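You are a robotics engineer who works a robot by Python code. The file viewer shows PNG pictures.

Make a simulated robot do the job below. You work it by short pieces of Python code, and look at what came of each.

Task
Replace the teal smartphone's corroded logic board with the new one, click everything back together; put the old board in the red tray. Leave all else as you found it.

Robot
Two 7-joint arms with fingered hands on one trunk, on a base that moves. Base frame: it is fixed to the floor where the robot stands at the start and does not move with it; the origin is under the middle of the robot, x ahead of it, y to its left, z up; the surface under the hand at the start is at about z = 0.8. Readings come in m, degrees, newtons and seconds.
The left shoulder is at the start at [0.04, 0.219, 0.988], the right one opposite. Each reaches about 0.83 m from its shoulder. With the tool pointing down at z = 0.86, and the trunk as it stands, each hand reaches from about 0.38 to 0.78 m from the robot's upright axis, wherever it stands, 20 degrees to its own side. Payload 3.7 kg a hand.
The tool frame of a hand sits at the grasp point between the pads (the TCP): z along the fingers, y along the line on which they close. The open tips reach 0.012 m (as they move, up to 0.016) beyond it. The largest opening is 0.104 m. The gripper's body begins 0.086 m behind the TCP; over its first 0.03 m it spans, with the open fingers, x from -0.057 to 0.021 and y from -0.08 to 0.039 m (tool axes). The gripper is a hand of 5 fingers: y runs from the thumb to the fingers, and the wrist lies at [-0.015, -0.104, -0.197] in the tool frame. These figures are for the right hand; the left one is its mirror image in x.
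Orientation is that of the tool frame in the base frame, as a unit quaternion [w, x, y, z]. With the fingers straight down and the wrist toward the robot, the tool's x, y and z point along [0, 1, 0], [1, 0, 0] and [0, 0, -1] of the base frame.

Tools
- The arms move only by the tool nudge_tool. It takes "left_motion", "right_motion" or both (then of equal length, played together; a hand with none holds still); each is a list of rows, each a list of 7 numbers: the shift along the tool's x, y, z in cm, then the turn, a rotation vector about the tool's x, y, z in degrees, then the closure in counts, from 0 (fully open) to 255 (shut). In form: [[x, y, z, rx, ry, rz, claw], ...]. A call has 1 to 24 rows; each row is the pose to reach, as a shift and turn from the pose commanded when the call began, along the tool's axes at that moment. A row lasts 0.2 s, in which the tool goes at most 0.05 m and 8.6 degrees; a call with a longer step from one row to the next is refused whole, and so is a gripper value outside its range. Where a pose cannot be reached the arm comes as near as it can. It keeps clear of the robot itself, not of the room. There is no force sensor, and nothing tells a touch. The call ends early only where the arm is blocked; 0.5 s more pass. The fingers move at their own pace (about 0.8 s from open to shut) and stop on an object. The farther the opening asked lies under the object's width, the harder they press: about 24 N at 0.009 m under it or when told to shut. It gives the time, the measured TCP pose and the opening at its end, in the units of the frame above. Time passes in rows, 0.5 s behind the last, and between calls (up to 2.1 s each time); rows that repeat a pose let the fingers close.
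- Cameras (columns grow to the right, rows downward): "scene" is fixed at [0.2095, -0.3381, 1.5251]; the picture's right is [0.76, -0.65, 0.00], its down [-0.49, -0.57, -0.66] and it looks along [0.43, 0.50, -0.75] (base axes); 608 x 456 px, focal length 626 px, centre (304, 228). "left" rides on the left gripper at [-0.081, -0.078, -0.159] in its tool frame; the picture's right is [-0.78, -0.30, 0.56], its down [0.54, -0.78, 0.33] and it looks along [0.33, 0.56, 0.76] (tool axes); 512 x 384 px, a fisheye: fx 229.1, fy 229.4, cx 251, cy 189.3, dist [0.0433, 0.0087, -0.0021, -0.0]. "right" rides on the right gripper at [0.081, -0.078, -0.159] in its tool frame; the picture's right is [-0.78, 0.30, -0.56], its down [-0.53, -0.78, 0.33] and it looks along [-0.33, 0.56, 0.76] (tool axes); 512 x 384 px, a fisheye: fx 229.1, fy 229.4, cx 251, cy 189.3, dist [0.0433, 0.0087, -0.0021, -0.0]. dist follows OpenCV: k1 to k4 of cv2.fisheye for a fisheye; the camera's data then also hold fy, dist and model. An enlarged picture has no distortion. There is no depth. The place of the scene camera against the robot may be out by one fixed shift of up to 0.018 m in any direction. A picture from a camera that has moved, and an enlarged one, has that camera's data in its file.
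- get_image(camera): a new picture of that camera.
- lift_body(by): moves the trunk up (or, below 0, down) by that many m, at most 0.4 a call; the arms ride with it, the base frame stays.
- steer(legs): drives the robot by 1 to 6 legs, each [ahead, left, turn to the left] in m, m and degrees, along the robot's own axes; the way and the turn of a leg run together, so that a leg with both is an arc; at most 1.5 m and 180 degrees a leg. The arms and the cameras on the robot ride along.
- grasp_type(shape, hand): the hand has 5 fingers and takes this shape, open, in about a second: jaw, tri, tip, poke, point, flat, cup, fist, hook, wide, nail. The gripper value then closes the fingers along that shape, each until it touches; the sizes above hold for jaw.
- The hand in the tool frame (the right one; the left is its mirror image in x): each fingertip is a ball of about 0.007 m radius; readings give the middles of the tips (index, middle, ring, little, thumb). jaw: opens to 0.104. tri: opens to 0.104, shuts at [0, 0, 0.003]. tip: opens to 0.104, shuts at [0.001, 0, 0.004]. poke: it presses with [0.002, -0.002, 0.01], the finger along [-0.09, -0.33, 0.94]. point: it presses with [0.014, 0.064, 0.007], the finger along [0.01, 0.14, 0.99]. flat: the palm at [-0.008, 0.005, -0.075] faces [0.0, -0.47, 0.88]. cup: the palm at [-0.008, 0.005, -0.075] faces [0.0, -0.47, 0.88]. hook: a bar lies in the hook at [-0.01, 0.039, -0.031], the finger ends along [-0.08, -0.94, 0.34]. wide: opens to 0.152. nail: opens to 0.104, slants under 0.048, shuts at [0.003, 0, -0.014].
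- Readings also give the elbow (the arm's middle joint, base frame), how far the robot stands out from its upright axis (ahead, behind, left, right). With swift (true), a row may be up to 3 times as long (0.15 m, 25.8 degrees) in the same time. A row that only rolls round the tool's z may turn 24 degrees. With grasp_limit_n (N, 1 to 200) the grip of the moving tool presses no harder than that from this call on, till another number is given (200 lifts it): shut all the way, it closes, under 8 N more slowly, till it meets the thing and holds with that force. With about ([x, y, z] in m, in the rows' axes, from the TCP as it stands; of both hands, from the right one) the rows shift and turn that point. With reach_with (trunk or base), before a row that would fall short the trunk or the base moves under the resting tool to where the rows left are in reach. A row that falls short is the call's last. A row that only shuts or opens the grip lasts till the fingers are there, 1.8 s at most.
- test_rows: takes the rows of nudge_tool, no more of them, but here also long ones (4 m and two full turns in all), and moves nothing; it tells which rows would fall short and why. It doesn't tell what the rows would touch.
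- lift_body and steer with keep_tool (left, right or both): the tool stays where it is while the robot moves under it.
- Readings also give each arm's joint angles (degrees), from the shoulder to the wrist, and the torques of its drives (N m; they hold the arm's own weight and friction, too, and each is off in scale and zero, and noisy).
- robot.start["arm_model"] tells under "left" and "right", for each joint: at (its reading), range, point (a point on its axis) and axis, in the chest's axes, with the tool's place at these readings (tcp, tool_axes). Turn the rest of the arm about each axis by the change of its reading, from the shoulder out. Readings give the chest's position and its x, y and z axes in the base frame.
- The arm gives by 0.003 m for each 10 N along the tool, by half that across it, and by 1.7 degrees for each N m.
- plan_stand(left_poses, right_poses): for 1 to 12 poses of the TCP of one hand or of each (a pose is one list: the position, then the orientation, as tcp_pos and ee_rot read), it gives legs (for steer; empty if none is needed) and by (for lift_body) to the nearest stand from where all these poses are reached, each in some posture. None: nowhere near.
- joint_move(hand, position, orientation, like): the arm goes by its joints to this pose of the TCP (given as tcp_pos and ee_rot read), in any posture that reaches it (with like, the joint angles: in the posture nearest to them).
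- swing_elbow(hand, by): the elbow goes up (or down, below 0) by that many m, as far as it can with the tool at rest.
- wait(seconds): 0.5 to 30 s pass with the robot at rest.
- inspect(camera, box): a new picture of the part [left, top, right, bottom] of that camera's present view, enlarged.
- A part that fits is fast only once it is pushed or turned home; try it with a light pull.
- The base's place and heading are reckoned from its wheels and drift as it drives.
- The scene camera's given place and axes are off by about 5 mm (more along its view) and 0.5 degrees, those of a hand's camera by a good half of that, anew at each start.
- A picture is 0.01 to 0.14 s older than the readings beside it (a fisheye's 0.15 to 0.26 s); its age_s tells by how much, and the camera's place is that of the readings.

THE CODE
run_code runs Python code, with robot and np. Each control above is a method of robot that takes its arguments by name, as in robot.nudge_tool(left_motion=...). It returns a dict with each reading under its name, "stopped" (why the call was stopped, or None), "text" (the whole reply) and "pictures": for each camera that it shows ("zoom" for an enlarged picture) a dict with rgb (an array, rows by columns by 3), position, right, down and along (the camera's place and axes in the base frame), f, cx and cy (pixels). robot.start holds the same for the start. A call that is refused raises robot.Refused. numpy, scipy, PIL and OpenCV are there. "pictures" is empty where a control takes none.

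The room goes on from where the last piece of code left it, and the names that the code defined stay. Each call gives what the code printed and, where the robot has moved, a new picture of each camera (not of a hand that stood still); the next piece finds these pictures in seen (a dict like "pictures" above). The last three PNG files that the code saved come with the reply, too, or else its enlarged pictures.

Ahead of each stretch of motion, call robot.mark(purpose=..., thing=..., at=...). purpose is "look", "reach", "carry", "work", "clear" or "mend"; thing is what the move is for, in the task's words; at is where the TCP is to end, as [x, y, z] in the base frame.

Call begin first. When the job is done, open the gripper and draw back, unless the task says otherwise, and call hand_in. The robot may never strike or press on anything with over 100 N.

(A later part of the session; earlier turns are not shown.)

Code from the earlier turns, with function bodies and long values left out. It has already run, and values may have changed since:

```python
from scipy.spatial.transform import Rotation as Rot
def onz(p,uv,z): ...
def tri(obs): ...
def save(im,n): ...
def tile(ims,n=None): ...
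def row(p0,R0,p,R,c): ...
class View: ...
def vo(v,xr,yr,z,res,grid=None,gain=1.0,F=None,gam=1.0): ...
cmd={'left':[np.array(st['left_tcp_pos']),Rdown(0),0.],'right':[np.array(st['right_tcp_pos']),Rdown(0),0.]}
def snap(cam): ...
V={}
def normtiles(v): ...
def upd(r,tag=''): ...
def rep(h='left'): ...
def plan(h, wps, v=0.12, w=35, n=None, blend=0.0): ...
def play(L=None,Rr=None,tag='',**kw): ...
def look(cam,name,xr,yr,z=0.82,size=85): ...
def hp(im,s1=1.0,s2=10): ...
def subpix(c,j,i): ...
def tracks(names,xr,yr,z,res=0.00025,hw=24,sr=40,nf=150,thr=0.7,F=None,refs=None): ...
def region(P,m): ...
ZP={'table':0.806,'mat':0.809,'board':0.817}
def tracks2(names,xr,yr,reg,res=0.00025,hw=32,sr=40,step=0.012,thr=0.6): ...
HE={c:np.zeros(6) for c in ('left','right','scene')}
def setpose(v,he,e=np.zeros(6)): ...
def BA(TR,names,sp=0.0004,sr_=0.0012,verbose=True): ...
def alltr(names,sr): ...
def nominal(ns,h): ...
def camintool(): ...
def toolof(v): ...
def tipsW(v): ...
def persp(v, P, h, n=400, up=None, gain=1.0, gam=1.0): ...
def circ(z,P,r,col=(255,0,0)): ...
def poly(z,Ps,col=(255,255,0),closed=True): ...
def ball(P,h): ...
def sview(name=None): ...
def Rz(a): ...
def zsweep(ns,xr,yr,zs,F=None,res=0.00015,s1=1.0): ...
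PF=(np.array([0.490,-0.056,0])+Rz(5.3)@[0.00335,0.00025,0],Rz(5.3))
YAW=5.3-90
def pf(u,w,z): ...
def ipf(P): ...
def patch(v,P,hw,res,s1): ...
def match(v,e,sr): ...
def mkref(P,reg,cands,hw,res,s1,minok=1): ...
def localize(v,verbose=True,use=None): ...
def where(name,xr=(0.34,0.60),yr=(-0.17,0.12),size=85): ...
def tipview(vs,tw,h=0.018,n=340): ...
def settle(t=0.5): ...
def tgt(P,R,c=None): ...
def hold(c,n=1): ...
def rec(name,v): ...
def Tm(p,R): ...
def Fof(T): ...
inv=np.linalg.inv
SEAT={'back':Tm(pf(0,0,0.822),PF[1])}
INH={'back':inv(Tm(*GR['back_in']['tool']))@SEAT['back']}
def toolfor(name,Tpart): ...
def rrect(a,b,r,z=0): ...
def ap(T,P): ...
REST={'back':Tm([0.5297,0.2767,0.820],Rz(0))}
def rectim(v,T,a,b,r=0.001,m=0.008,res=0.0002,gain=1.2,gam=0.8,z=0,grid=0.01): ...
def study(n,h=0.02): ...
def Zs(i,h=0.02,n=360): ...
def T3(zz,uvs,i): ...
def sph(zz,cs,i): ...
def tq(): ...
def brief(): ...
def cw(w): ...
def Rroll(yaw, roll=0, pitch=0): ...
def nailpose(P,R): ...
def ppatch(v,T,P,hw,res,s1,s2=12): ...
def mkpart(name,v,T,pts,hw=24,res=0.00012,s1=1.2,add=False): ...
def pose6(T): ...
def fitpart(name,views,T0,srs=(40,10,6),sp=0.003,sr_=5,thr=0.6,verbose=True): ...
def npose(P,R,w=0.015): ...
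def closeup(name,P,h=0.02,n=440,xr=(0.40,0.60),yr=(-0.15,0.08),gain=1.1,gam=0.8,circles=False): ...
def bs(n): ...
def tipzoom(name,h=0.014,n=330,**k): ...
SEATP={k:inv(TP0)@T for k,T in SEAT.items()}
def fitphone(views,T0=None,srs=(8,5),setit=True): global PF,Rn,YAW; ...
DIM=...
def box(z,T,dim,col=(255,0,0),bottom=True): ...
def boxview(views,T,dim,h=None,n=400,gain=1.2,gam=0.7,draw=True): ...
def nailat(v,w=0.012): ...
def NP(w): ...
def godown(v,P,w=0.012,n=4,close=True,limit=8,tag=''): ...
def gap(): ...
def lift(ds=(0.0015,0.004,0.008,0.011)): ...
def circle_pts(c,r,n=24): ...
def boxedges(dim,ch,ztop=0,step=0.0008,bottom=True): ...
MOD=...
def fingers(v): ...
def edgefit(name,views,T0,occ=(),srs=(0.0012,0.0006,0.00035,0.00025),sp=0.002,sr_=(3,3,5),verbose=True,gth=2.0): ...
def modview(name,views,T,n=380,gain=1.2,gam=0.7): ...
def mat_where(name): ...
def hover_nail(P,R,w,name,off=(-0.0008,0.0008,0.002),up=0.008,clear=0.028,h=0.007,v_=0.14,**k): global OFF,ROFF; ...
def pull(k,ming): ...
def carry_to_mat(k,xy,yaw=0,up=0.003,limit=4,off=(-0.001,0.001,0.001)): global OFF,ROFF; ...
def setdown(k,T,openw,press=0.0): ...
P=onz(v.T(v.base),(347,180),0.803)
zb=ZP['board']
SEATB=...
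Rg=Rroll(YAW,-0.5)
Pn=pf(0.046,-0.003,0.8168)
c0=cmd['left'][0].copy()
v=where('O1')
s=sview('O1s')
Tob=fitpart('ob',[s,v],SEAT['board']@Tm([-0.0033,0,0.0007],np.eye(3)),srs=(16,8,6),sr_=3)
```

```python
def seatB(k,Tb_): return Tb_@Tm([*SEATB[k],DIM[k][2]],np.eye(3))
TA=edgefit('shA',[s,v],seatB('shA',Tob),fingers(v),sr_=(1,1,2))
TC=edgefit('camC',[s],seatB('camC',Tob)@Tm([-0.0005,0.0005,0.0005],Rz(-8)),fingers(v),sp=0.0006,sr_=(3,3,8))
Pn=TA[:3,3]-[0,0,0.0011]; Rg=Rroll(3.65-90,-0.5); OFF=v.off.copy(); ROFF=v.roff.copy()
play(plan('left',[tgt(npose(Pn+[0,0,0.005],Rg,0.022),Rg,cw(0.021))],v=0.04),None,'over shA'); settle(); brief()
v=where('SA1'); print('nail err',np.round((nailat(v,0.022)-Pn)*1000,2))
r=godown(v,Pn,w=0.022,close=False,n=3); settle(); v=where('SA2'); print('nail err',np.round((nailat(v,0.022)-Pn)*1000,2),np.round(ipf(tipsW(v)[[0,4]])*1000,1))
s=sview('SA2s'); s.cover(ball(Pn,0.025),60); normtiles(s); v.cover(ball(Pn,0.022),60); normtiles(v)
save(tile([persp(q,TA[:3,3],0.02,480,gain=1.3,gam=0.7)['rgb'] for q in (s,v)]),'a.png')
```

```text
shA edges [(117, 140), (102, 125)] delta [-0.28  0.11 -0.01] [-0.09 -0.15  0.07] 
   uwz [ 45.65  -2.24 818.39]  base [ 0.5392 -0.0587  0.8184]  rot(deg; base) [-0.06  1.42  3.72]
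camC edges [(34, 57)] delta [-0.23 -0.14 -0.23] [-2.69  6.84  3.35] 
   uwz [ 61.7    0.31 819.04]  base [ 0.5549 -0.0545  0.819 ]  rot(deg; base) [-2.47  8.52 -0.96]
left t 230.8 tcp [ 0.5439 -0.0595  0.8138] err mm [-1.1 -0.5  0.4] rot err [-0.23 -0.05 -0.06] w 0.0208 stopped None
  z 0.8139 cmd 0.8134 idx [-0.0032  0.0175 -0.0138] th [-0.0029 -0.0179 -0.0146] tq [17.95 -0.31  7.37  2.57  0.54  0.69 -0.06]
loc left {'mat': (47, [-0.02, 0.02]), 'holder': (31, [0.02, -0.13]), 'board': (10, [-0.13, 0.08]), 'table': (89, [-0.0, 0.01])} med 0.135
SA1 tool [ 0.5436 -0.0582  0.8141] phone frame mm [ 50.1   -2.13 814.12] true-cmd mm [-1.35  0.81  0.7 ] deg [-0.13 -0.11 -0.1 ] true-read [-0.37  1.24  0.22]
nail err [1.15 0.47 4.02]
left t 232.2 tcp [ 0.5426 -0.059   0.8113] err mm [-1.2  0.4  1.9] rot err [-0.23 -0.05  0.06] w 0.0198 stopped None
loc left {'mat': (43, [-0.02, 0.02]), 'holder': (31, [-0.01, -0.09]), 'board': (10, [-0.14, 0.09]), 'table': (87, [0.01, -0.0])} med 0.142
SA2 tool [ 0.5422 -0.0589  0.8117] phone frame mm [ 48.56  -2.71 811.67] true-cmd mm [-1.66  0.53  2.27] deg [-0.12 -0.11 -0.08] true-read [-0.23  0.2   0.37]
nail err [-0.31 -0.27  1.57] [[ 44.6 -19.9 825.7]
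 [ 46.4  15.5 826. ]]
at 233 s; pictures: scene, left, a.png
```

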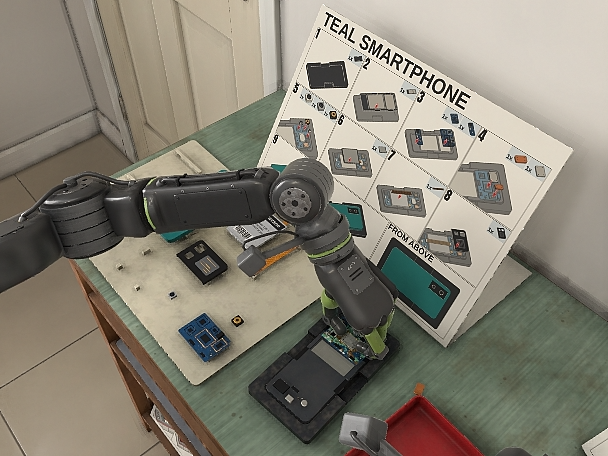

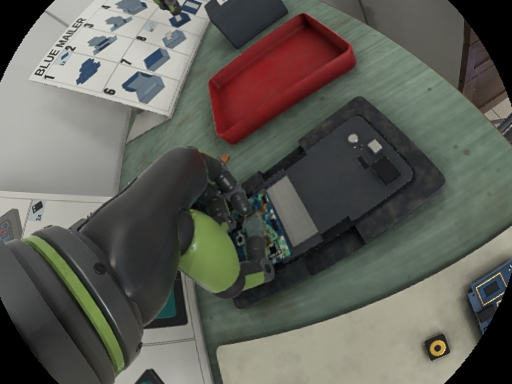

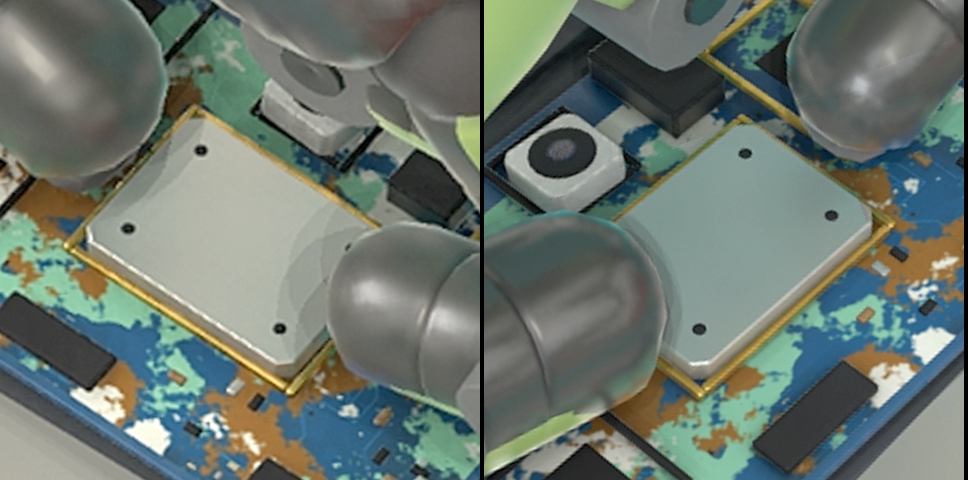

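```python
def trim(P,w,name,tol=0.00035,n=3,**k):
    global v
    for i in range(n):
        d=np.array(P)-nailat(v,w)
        if abs(d[2])<tol and np.linalg.norm(d[:2])<0.0008: return True
        if np.linalg.norm(d[:2])<0.0005: d[:2]=0
        play(plan('left',[(cmd['left'][0]+d,None,None)],n=2),None,'trim'); settle()
        v=where(name,k.get('xr',(0.40,0.60)),k.get('yr',(-0.15,0.08))); print('nail err',np.round((nailat(v,w)-P)*1000,2))
    d=np.array(P)-nailat(v,w); return abs(d[2])<tol*1.3
if trim(Pn,0.022,'SA3'):
    play(hold(255),None,'grip shA',grasp_limit_n=3); brief(); print('gap',gap())
    v=where('SA4'); print(np.round(ipf(tipsW(v)[[0,4]])*1000,1))
s=sview('SA4s'); s.cover(ball(Pn,0.04),60); normtiles(s); v.cover(ball(Pn,0.022),60); normtiles(v)
TA=edgefit('shA',[s,v],TA,fingers(v),sr_=(2,2,2)); Tob=fitpart('ob',[s,v],Tob,srs=(8,6),sr_=3)
save(tile([persp(q,TA[:3,3],0.02,480,gain=1.3,gam=0.7)['rgb'] for q in (s,v)]),'a.png')
```

```text
left t 233.2 tcp [ 0.5443 -0.0578  0.8106] err mm [0.5 1.6 2.8] rot err [-0.23 -0.05  0.06] w 0.0198 stopped None
loc left {'mat': (50, [-0.01, 0.01]), 'holder': (31, [-0.01, -0.09]), 'board': (10, [-0.15, 0.07]), 'table': (76, [0.0, 0.0])} med 0.135
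SA3 tool [ 0.5425 -0.0583  0.8105] phone frame mm [ 49.01  -2.11 810.48] true-cmd mm [-1.28  1.18  2.66] deg [-0.13 -0.11 -0.1 ] true-read [-1.25 -0.76  0.08]
nail err [0.07 0.37 0.38]
left t 234.3 tcp [ 0.5441 -0.0578  0.8101] err mm [0.3 1.6 2.7] rot err [-0.23 -0.05  0.06] w 0.0198 stopped None
loc left {'mat': (46, [-0.01, 0.01]), 'holder': (31, [0.01, -0.14]), 'board': (10, [-0.15, 0.07]), 'table': (74, [-0.0, 0.01])} med 0.142
SA3 tool [ 0.5427 -0.0585  0.8099] phone frame mm [ 49.17  -2.41 809.86] true-cmd mm [-1.09  0.9   2.42] deg [-0.13 -0.1  -0.08] true-read [ 0.44 -0.24  1.16]
nail err [ 0.26  0.09 -0.24]
left t 236.0 tcp [ 0.5422 -0.0587  0.8088] err mm [-1.6  0.7  1.4] rot err [-0.23 -0.05 -0.06] w 0.0177 stopped None
  z 0.8088 cmd 0.8074 idx [-0.0025  0.0155 -0.0135] th [-0.0025 -0.0175 -0.0153] tq [16.35 -0.22  6.98  2.09  0.32  0.55  0.01]
gap 0.033
loc left {'mat': (43, [-0.01, -0.01]), 'holder': (32, [0.01, -0.13]), 'board': (10, [-0.14, 0.06]), 'table': (89, [0.01, 0.01])} med 0.14
SA4 tool [ 0.5426 -0.0586  0.8106] phone frame mm [ 49.01  -2.5  810.63] true-cmd mm [-1.25  0.79  3.19] deg [-0.16 -0.13 -0.08] true-read [0.38 0.06 1.83]
[[ 45.8 -17.7 824.3]
 [ 47.2  15.3 825.7]]
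shA edges [(63, 107), (57, 101)] delta [-0.03 -0.11  0.39] [ 0.91 -1.16 -0.05] 
   uwz [ 45.62  -2.35 818.78]  base [ 0.5392 -0.0589  0.8188]  rot(deg; base) [0.88 0.29 3.66]
ob fit n [(15, 15), (13, 13)] med 0.023 delta mm/deg [-0.15  0.24  0.09] [ 0.06  0.27 -0.1 ] 
   uwz [ 46.97   0.64 816.26]  base [ 0.5402 -0.0557  0.8163]  rot(deg; base) [0.07 1.85 3.55]
at 236 s; pictures: scene, a.png
```

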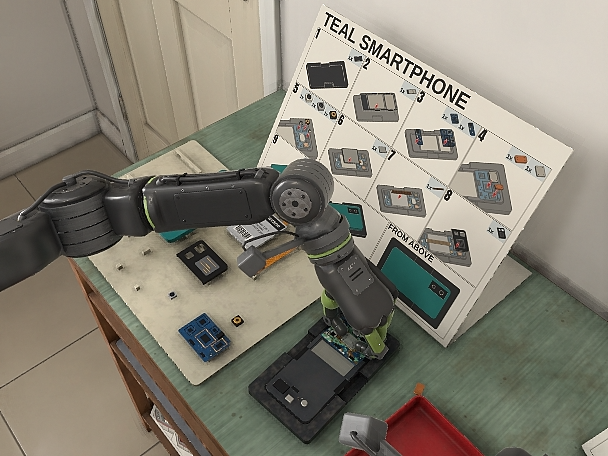

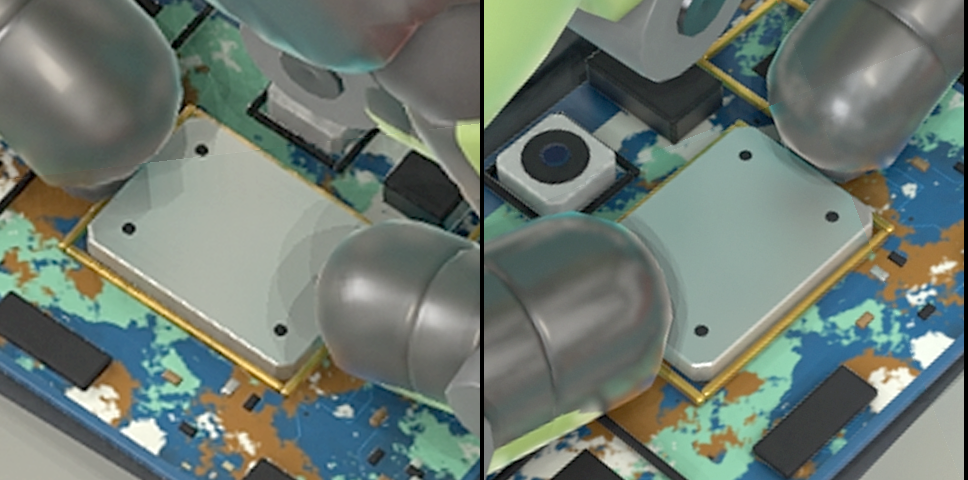

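```python
INH['shA']=inv(Tm(*toolof(v)))@TA
robot.mark(purpose='carry',thing='large shield to the mat',at=[0.49,0.068,0.80])
lift((0.002,0.005)); print('gap',gap())
s=sview('SA5s'); s.cover(ball(Pn,0.04),60); normtiles(s); v=snap('left'); setpose(v,HE['left']); v.cover(ball(Pn,0.022),60); normtiles(v)
Tob=fitpart('ob',[s],Tob,srs=(12,6),sr_=1,sp=0.001)
save(tile([persp(q,TA[:3,3]+[0,0,0.003],0.022,420,gain=1.3,gam=0.7)['rgb'] for q in (s,v)]),'a.png')
```

```text
left t 236.8 tcp [ 0.5437 -0.0586  0.813 ] err mm [-0.1  0.8  0.6] rot err [-0.12  0.07  0.06] w 0.0177 stopped None
gap 0.033
ob fit n [(13, 13)] med 0.009 delta mm/deg [-0.13  0.11 -0.08] [ 0.07  0.04 -0.59] 
   uwz [ 46.85   0.76 816.19]  base [ 0.5401 -0.0556  0.8162]  rot(deg; base) [0.13 1.89 2.96]
at 237 s; pictures: scene, left, a.png
```

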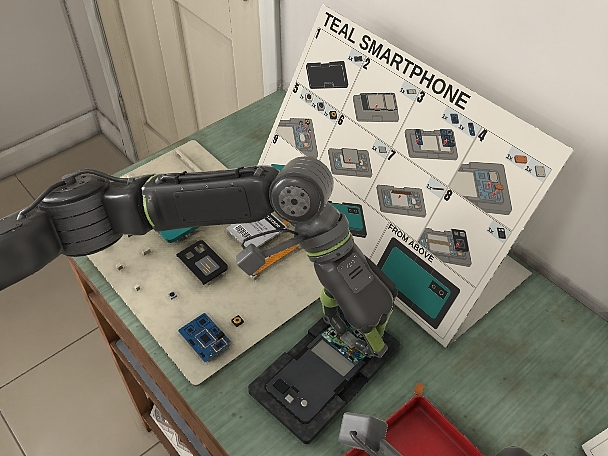

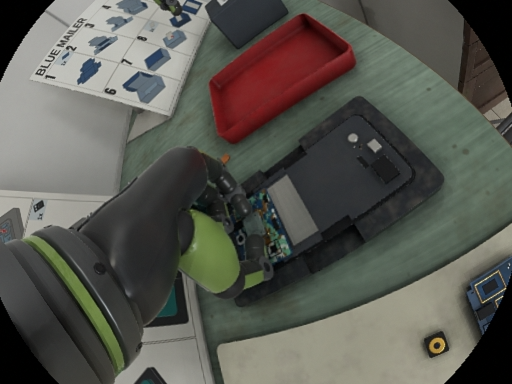

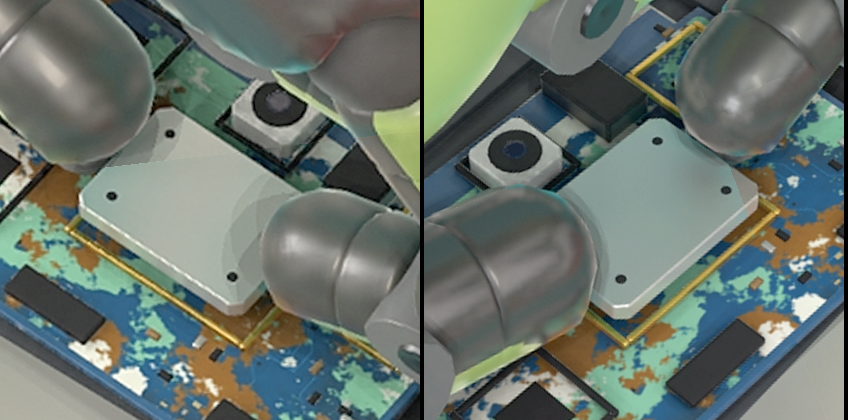

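```python
T=edgefit('shA',[s,v],Tm(*toolof(v))@INH['shA'],fingers(v),sr_=(3,10,3),srs=(0.0016,0.0008,0.0004,0.00025))
v,s,T=carry_to_mat('shA',(0.486,0.068),up=0.006,limit=3)
T=edgefit('shA',[s,v],T,fingers(v),sr_=(3,10,3),srs=(0.0016,0.0008,0.0004,0.00025)); save(modview('shA',[s,v],T,340),'a.png')
```

```text
shA edges [(94, 104), (64, 101)] delta [-0.57  0.92  1.93] [ 0.62  1.88 -0.29] 
   uwz [ 44.58  -1.91 823.56]  base [ 0.5381 -0.0585  0.8236]  rot(deg; base) [1.47 2.3  3.58]
left t 238.9 tcp [0.4907 0.0681 0.8041] err mm [0.3 1.2 0.9] rot err [ 0.01 -0.13 -0.  ] w 0.0177 stopped None
gap 0.033
loc left {'mat': (28, [-0.03, -0.02]), 'holder': (26, [0.07, -0.39]), 'board': (53, [-0.02, 0.06]), 'table': (81, [0.01, 0.01])} med 0.133
shA_m tool [0.4902 0.0682 0.8052] phone frame mm [ 10.28 129.13 805.15] true-cmd mm [-0.25  1.29  1.97] deg [-0.   -0.08 -0.07] true-read [-0.83  0.16  0.95]
shA edges [(79, 106), (89, 101)] delta [0.05 0.18 0.62] [ 0.25  2.02 -0.17] 
   uwz [  6.94 129.8  813.9 ]  base [0.4868 0.0685 0.8139]  rot(deg; base) [0.14 1.94 0.01]
shA edges [(79, 106), (88, 100)] delta [-0.   -0.    0.01] [-0.01  0.05 -0.  ] 
   uwz [  6.94 129.8  813.9 ]  base [0.4868 0.0685 0.8139]  rot(deg; base) [0.13 1.99 0.  ]
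at 239 s; pictures: scene, left, a.png
```

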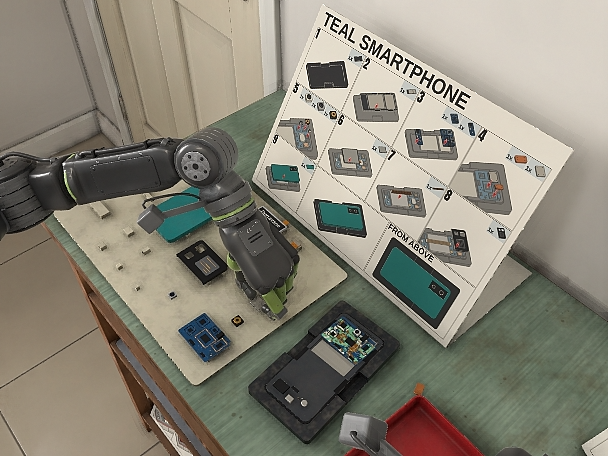

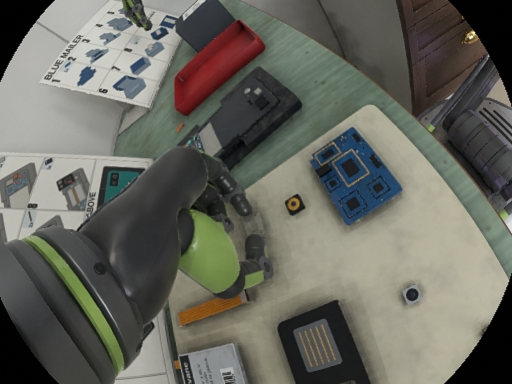

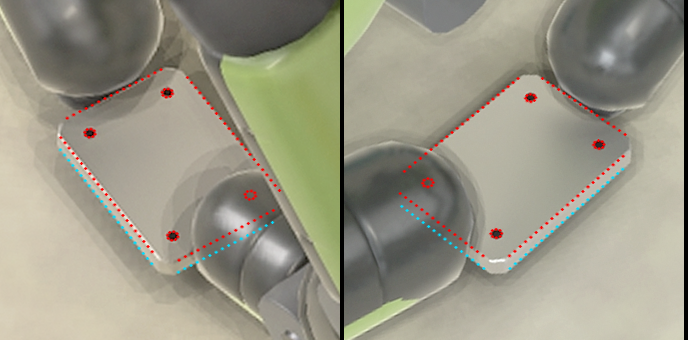

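```python
s0=V['shA_ms']; s0.area((0.50,0.59),(-0.11,-0.01),0.817,45); normtiles(s0)
Tob=fitpart('ob',[s0],Tob,srs=(8,6),sr_=0.3,sp=0.0003)
TC=edgefit('camC',[s0],seatB('camC',Tob),sp=0.0004,sr_=(1,1,4))
setdown('shA',T,0.025,press=0.0003)
yc=np.degrees(np.arctan2(TC[1,0],TC[0,0])); Pn=TC[:3,3]-[0,0,0.0018]; Rg=Rroll(yc,-0.5); print(yc)
robot.mark(purpose='reach',thing='small white camera on the old board',at=list(npose(Pn,Rg)))
v=hover_nail(Pn,Rg,0.009,'CC1',up=0.012,off=(-0.0015,0.0018,0.0016),h=0.006,xr=(0.40,0.61),yr=(-0.17,0.06))
v.cover(ball(Pn,0.018),60); normtiles(v); Tl=edgefit('camC',[v],TC,fingers(v),sp=0.0005,sr_=(0.5,0.5,2))
z=persp(v,Pn+[0,0,0.004],0.022,440,gain=1.3,gam=0.7); box(z,TC,DIM['camC']); save(z['rgb'],'a.png')
```

```text
ob fit n [(18, 18)] med 0.013 delta mm/deg [0.01 0.01 0.01] [-0.03 -0.1  -0.02] 
   uwz [ 46.86   0.77 816.21]  base [ 0.5401 -0.0556  0.8162]  rot(deg; base) [0.1  1.79 2.94]
camC edges [(42, 72)] delta [0.02 0.19 0.07] [-0.54  0.27  1.31] 
   uwz [ 62.22   0.25 818.8 ]  base [ 0.5554 -0.0545  0.8188]  rot(deg; base) [-0.43  2.05  4.26]
left t 241.2 tcp [0.489  0.0696 0.7996] err mm [-1.4  2.7  2.3] rot err [ 0.01 -0.13  0.11] w 0.0243 stopped None
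4.254255065333878
left t 245.0 tcp [ 0.556  -0.0509  0.8145] err mm [-0.7  1.6  0.3] rot err [ 0.24  0.07 -0.11] w 0.0103 stopped None
  z 0.8146 cmd 0.8142 idx [-0.0023  0.0125 -0.0149] th [-0.0016 -0.0129 -0.0148] tq [15.87 -0.1   8.05  1.79 -0.64  0.31  0.  ]
loc left {'mat': (23, [-0.06, -0.07]), 'holder': (19, [-0.01, -0.06]), 'table': (54, [0.02, 0.01])} med 0.145
CC1 tool [ 0.5554 -0.0502  0.816 ] phone frame mm [ 62.6    4.55 816.02] true-cmd mm [-1.35  2.31  1.83] deg [ 0.24  0.2  -0.3 ] true-read [-0.54  0.7   1.42]
nail err mm [0.16 0.49 6.22]
camC edges [(41, 54)] delta [ 0.   -0.03 -0.09] [-0.09  0.12 -0.59] 
   uwz [ 62.21   0.22 818.7 ]  base [ 0.5554 -0.0545  0.8187]  rot(deg; base) [-0.53  2.16  3.67]
at 246 s; pictures: scene, left, a.png
```

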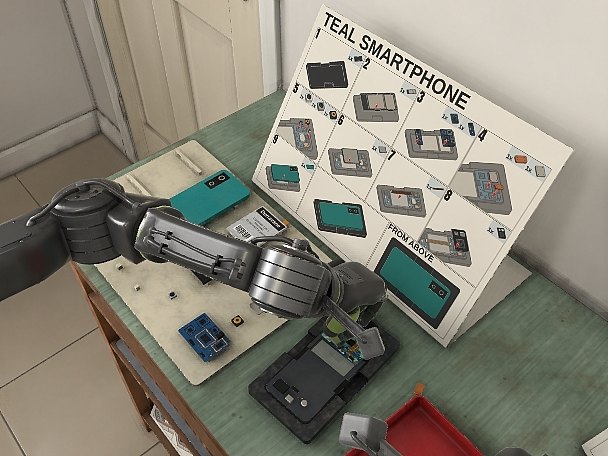

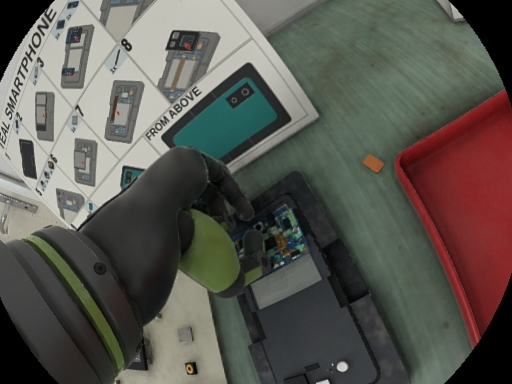

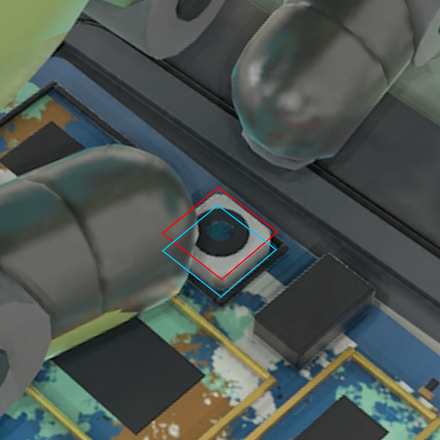

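```python
K0=dict(xr=(0.40,0.61),yr=(-0.17,0.06)); Pn=TC[:3,3]-[0,0,0.0019]
godown(v,Pn,w=0.009,close=False,n=3); settle(); v=where('CC2',**K0); print('nail err',np.round((nailat(v,0.009)-Pn)*1000,2))
if trim(Pn,0.009,'CC3',tol=0.0004,**K0):
    play(hold(255),None,'grip camC',grasp_limit_n=3); brief(); print('gap',gap()); INH['camC']=inv(Tm(*toolof(v)))@TC
    robot.mark(purpose='carry',thing='small white camera to the mat',at=[0.55,0.06,0.80])
    lift((0.002,0.005)); print('gap',gap())
v=where('CC4',**K0); T0=Tm(*toolof(v))@INH['camC']; v.cover(ball(T0[:3,3],0.018),60); normtiles(v); s=sview('CC4s'); s.cover(ball(T0[:3,3],0.02),60); normtiles(s)
T=edgefit('camC',[v],T0,fingers(v),sp=0.001)
save(tile([persp(q,T0[:3,3],0.016,400,gain=1.3,gam=0.7)['rgb'] for q in (s,v)]+[modview('camC',[v],T,400)]),'a.png')
```

```text
left t 246.5 tcp [ 0.5552 -0.0521  0.8091] err mm [-1.3  0.9  1.2] rot err [ 0.24  0.07 -0.11] w 0.0103 stopped None
loc left {'mat': (20, [-0.02, -0.07]), 'holder': (19, [-0.02, -0.03]), 'table': (51, [0.02, -0.0])} med 0.185
CC2 tool [ 0.5549 -0.0517  0.8097] phone frame mm [ 62.03   3.13 809.72] true-cmd mm [-1.61  1.34  1.83] deg [ 0.24  0.2  -0.29] true-read [-0.26  0.43  0.62]
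nail err [-0.26 -0.98  0.01]
left t 247.5 tcp [ 0.5558 -0.0507  0.8092] err mm [-1.   1.3  1.3] rot err [ 0.24  0.07 -0.11] w 0.0103 stopped None
loc left {'mat': (20, [-0.03, -0.03]), 'holder': (19, [-0.05, 0.01]), 'table': (51, [0.0, -0.0])} med 0.184
CC3 tool [ 0.555  -0.0504  0.8097] phone frame mm [ 62.19   4.42 809.66] true-cmd mm [-1.84  1.66  1.79] deg [ 0.25  0.14 -0.29] true-read [-0.74  0.33  0.56]
nail err [-0.24  0.32 -0.05]
left t 249.1 tcp [ 0.5556 -0.0509  0.809 ] err mm [-1.2  1.1  1.1] rot err [ 0.24  0.07 -0.11] w 0.0032 stopped None
  z 0.809 cmd 0.8079 idx [-0.0041  0.0067 -0.0145] th [-0.0022 -0.0111 -0.0146] tq [15.83 -0.34  8.    1.92 -0.7   0.33 -0.02]
gap 0.0178
left t 249.9 tcp [ 0.5548 -0.0512  0.8149] err mm [-2.   0.8  2. ] rot err [ 0.24  0.07 -0.11] w 0.0029 stopped None
gap 0.0178
loc left {'mat': (20, [-0.03, -0.05]), 'holder': (19, [-0.02, -0.07]), 'table': (52, [0.01, -0.0])} med 0.173
CC4 tool [ 0.5546 -0.0501  0.8125] phone frame mm [ 61.84   4.7  812.51] true-cmd mm [-2.22  1.9  -0.36] deg [ 0.21  0.19 -0.29] true-read [-0.22  1.07 -2.39]
camC edges [(16, 23)] delta [-1.25 -0.44 -1.02] [-1.3   0.58 -1.44] 
   uwz [ 60.58   0.13 820.68]  base [ 0.5538 -0.0548  0.8207]  rot(deg; base) [-1.82  2.63  2.83]
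at 250 s; pictures: scene, left, a.png
```

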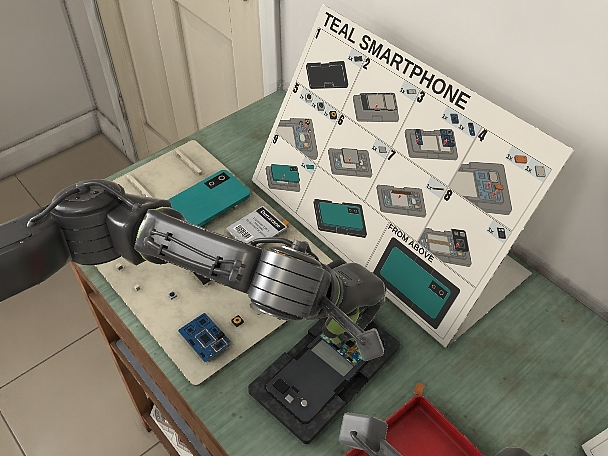

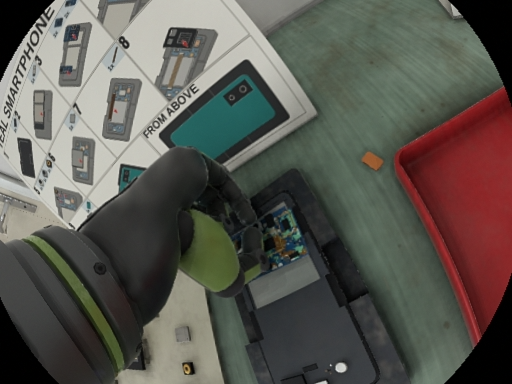

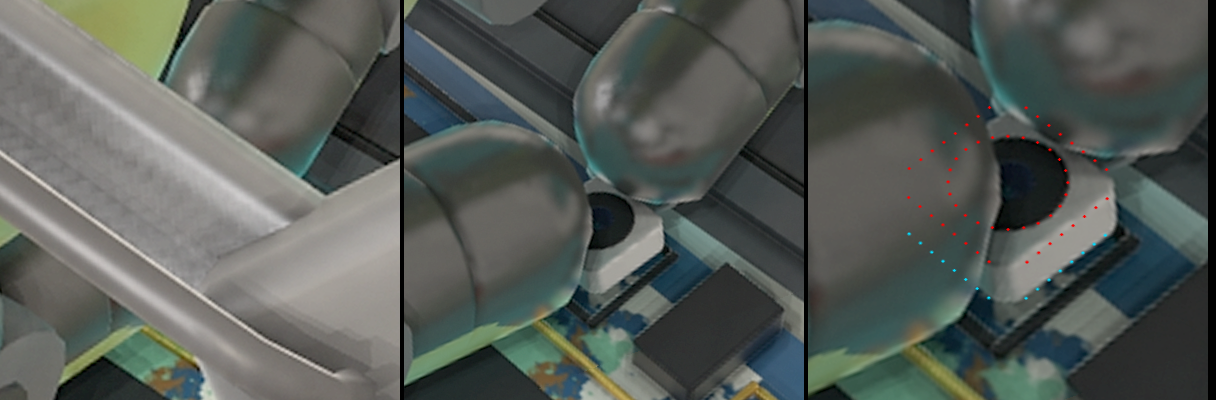

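```python
INH['camC']=inv(Tm(*toolof(v)))@Tm(T[:3,3]+[-0.0004,-0.0004,0.0008],TC[:3,:3])
v,s,T=carry_to_mat('camC',(0.556,0.062),up=0.006,limit=3,off=(-0.0012,0.0015,0.0018))
```

```text
left t 251.7 tcp [0.5576 0.0694 0.8025] err mm [-1.5  3.9  0.1] rot err [-0.05  0.32 -0.11] w 0.0029 stopped None
gap 0.0178
loc left {'mat': (23, [0.02, 0.03]), 'holder': (24, [-0.04, -0.06]), 'board': (38, [0.01, -0.01]), 'table': (46, [0.0, 0.02])} med 0.171
camC_m tool [0.5576 0.0679 0.8035] phone frame mm [ 77.29 121.8  803.5 ] true-cmd mm [-1.49  2.41  1.06] deg [ 0.11  0.49 -0.12] true-read [-0.12 -1.66  0.9 ]
camC edges [(21, 33), (18, 33)] delta [-0.26 -0.31  0.43] [-4.99  0.42 -7.38] 
   uwz [ 74.69 116.69 812.82]  base [0.5555 0.0626 0.8128]  rot(deg; base) [-5.01  0.91 -7.23]
at 252 s; pictures: scene, left, a.png
```

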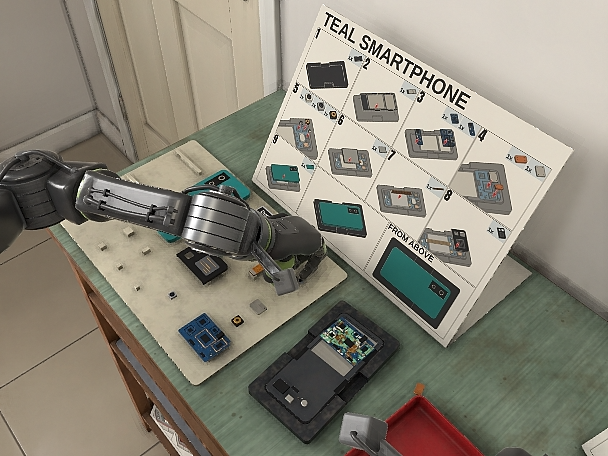

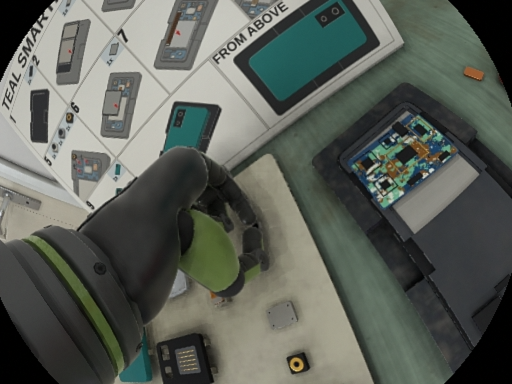

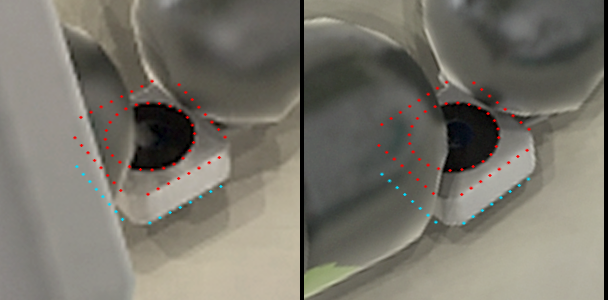

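```python
s0=V['camC_ms']; s0.area((0.50,0.59),(-0.11,-0.01),0.817,45); normtiles(s0); v0=V['camC_m']; v0.area((0.50,0.58),(-0.10,-0.01),0.817,50); normtiles(v0)
Tob=fitpart('ob',[s0,v0],Tob@Tm([-0.0012,0,0],np.eye(3)),srs=(14,8,6),sr_=1)
DIM['ear']=(0.011,0.0062,0.0035); MOD['ear']=boxedges(DIM['ear'],0.0)
Te=edgefit('ear',[s0,v0],Tob@Tm([0.0158,-0.0117,0.0035],np.eye(3)),sr_=(0.3,0.3,0.5),gth=1.0); print('ear in board',np.round((inv(Tob)@Te)[:3,3]*1000,2))
save(modview('ear',[s0,v0],Te,360,1.5,0.6),'a.png')
setdown('camC',T,0.012,press=0.0007)
tr=tri([(V['R4'].T(V['R4'].base),(137,129)),(V['L1'].T(V['L1'].base),(337,110))]); print('tray rim corner',tr)
```

```text
ob fit n [(18, 18), (18, 18)] med 0.025 delta mm/deg [-0.95  0.03 -0.14] [-0.02 -0.04 -0.48] 
   uwz [ 44.72   0.92 816.13]  base [ 0.538  -0.0557  0.8161]  rot(deg; base) [0.07 1.75 2.46]
ear edges [(45, 59), (24, 61)] delta [-0.08 -0.45 -0.35] [-0.    0.01  0.28] 
   uwz [ 59.73 -12.2  818.78]  base [ 0.5543 -0.0672  0.8188]  rot(deg; base) [0.07 1.76 2.74]
ear in board [ 15.72 -12.15   3.15]
left t 254.1 tcp [0.5588 0.0662 0.7993] err mm [-0.3  0.7  1.3] rot err [ 0.27 -0.16  0.06] w 0.0118 stopped None
tray rim corner (array([ 0.5497, -0.1672,  0.8112]), [np.float64(0.00264178747804073), np.float64(0.0026417874780407767)])
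at 254 s; pictures: scene, left, a.png
```

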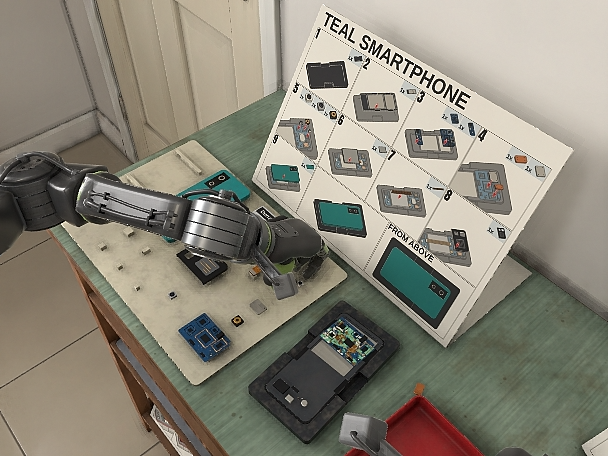

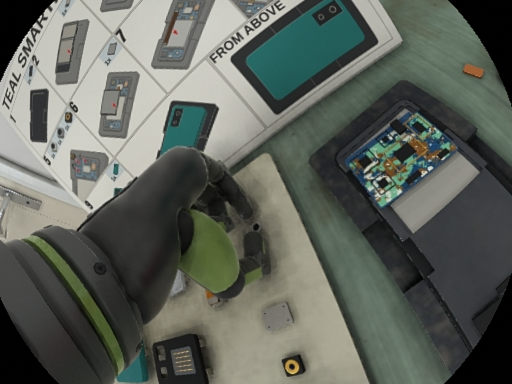

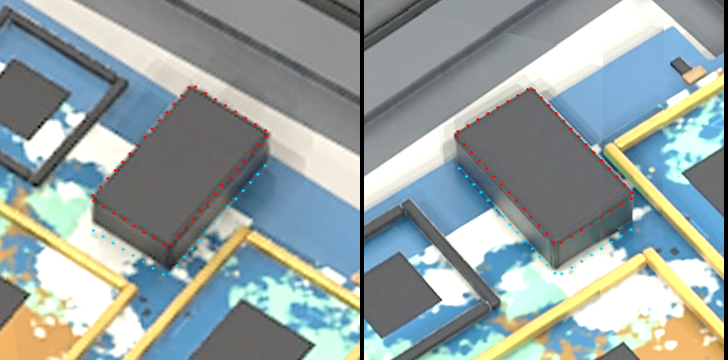

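```python
for z in (0.82,0.825,0.83,0.835):
    print(z,[np.round(onz(V[n].T(V[n].base),uv,z)[:2],4) for n,uv in (('R4',(137,130)),('right0',(186,181)),('scene0',(419,396)))])
yb=np.degrees(np.arctan2(Tob[1,0],Tob[0,0])); Pn=ap(Te,[-0.0015,0,-0.0019]); Rg=Rroll(yb-90,-0.5)
robot.mark(purpose='reach',thing='old corroded logic board',at=list(npose(Pn,Rg)))
v=hover_nail(Pn,Rg,0.007,'OB1',up=0.012,off=(-0.0016,0.0004,0.0014),h=0.006)
s=sview('OB1s'); s.cover(ball([0.556,0.062,0.809],0.015),60); s.cover(ball(REST['shA'][:3,3],0.02),60); normtiles(s)
godown(v,Pn,w=0.007,close=False,n=3); settle(); v=where('OB2'); print('nail err',np.round((nailat(v,0.007)-Pn)*1000,2))
if trim(Pn,0.007,'OB3',tol=0.0005):
    play(hold(255),None,'grip ear',grasp_limit_n=5); brief(); print('gap',gap()); INH['ob']=inv(Tm(*toolof(v)))@Tob
    if gap()>0.014:
        robot.mark(purpose='carry',thing='old logic board to the red tray',at=[0.475,-0.228,0.80])
        lift((0.002,0.006,0.010)); settle(); print('gap',gap())
v,s=closeup('OB4',pf(0.048,0,0.824),0.045,480,gain=1.3,gam=0.7)
```

```text
0.82 [array([ 0.5459, -0.1703]), array([ 0.5475, -0.1723]), array([ 0.5484, -0.1699])]
0.825 [array([ 0.5427, -0.1716]), array([ 0.5447, -0.1718]), array([ 0.546 , -0.1712])]
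0.83 [array([ 0.5395, -0.1728]), array([ 0.542 , -0.1713]), array([ 0.5437, -0.1724])]
0.835 [array([ 0.5363, -0.1741]), array([ 0.5392, -0.1708]), array([ 0.5413, -0.1736])]
left t 257.8 tcp [ 0.5573 -0.0653  0.8151] err mm [-0.9  2.2  0.8] rot err [-0.09 -0.06  0.02] w 0.0086 stopped None
  z 0.8153 cmd 0.8143 idx [-0.0042  0.0109 -0.0136] th [-0.0013 -0.0113 -0.0143] tq [17.75 -0.3   7.12  3.05  0.61  0.64  0.04]
loc left {'mat': (29, [-0.01, 0.04]), 'holder': (36, [0.02, -0.14]), 'board': (1, [-0.16, -0.01]), 'table': (84, [0.0, 0.03])} med 0.153
OB1 tool [ 0.5574 -0.0659  0.8157] phone frame mm [ 62.97 -11.3  815.74] true-cmd mm [-0.81  1.6   1.41] deg [-0.   -0.08 -0.05] true-read [ 0.   -0.42  0.44]
nail err mm [0.77 1.21 6.01]
left t 259.3 tcp [ 0.5568 -0.068   0.8086] err mm [-0.6  0.7  0.3] rot err [ 0.03 -0.05  0.14] w 0.0086 stopped None
loc left {'mat': (26, [-0.07, 0.05]), 'holder': (35, [0.01, -0.16]), 'table': (83, [0.02, 0.01])} med 0.146
OB2 tool [ 0.5562 -0.0675  0.8097] phone frame mm [ 61.63 -12.76 809.73] true-cmd mm [-1.23  1.22  1.41] deg [ 0.01 -0.08 -0.04] true-read [-0.59  0.69  1.23]
nail err [-0.42 -0.38 -0.  ]
left t 260.9 tcp [ 0.5576 -0.0685  0.8093] err mm [0.2 0.2 1. ] rot err [ 0.03 -0.05  0.14] w 0.0035 stopped None
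  z 0.8093 cmd 0.8083 idx [-0.0042  0.0074 -0.0146] th [-0.0026 -0.01   -0.0157] tq [17.14  0.82  6.9   2.3   0.38  0.36 -0.12]
gap 0.0174
left t 262.0 tcp [ 0.5569 -0.0662  0.82  ] err mm [-0.5  2.5  1.7] rot err [ 0.03 -0.05  0.14] w 0.0023 stopped None
gap 0.0171
loc left {'mat': (30, [0.01, 0.01]), 'holder': (36, [-0.0, -0.12]), 'board': (3, [-0.15, 0.01]), 'table': (84, [0.01, 0.03])} med 0.144
OB4 tool [ 0.5557 -0.0665  0.8199] phone frame mm [ 61.25 -11.75 819.91] true-cmd mm [-1.71  2.19  1.59] deg [-0.01 -0.04 -0.01] true-read [-1.16 -0.05 -0.39]
tips uwz [[56.8, -18.5, 834.4], [59.6, -1.6, 834.5]]
at 263 s; pictures: scene, left, a.png
```

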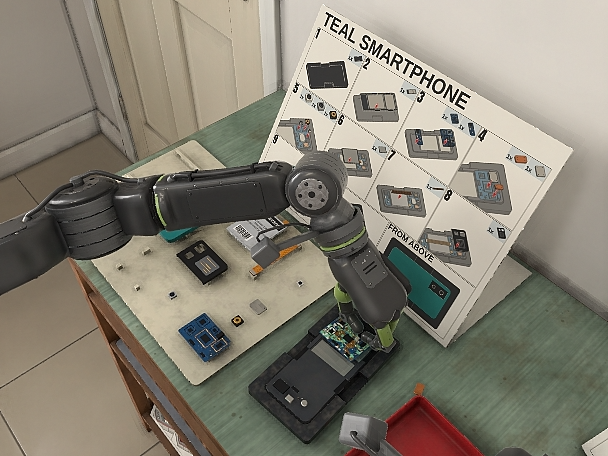

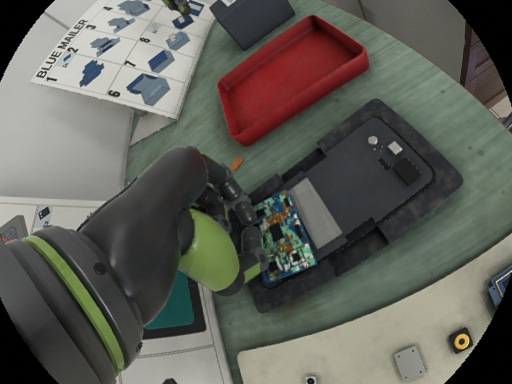

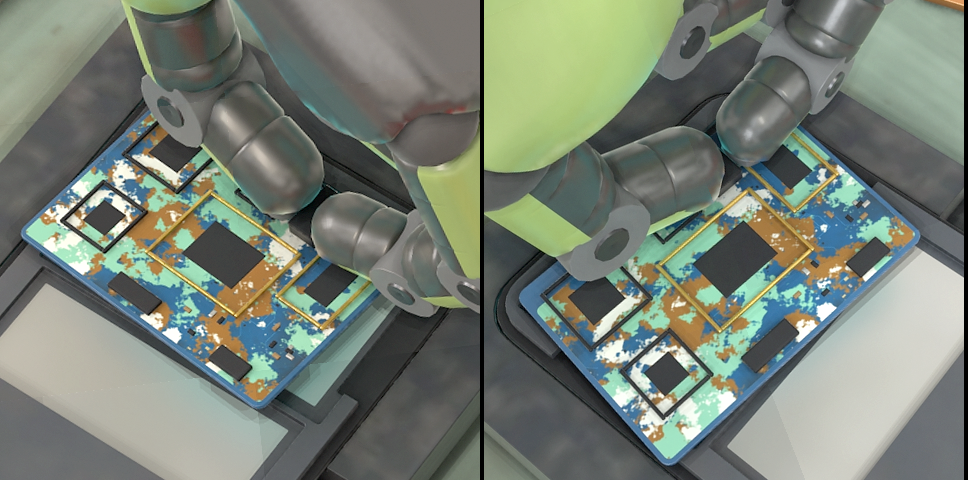

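```python
T=fitpart('ob',[s,v],Tm(*toolof(v))@INH['ob']@Tm([0,0,-0.002],Rot.from_euler('xy',[-5,-4],degrees=True).as_matrix()),srs=(26,12,6),sr_=8)
cor=np.array([[i*0.0216,j*0.0316,-0.0012] for i in(-1,1) for j in(-1,1)]); print(ap(T,cor)[:,2])
INH['ob']=inv(Tm(*toolof(v)))@T
Rg=cmd['left'][1]; OFF=np.array([-0.001,0.001,0.0015]); ROFF=np.zeros(3); c0=cmd['left'][0].copy(); Pt=np.array([0.478,-0.234,0.8225])
print(robot.test_rows(left_motion=[row(c0,Rg,npose(Pt+[0,0,0.04],Rg),Rg,255),row(c0,Rg,npose(Pt-[0,0,0.018],Rg),Rg,255)])['text'])
save(np.zeros((8,8,3),np.uint8),'a.png')
```

```text
ob fit n [(17, 17), (18, 18)] med 0.026 delta mm/deg [ 1.33  2.04 -1.84] [-2.81 -1.02 -4.53] 
   uwz [ 45.8    3.72 822.37]  base [ 0.5387 -0.0528  0.8224]  rot(deg; base) [-7.55 -3.57 -2.16]
[0.8239 0.8157 0.8267 0.8185]
every row is in reach
left fingertips at the last pose, as now bent (base frame): [[0.477, -0.24, 0.812], [0.489, -0.229, 0.855], [0.505, -0.225, 0.862], [0.517, -0.223, 0.867], [0.478, -0.223, 0.813]]
at 263 s; pictures: scene, a.png
```

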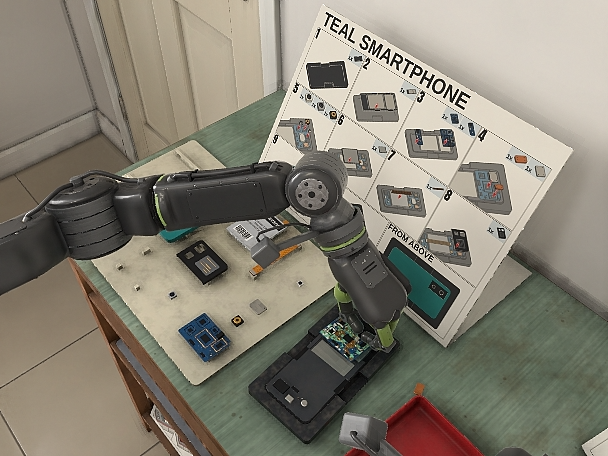

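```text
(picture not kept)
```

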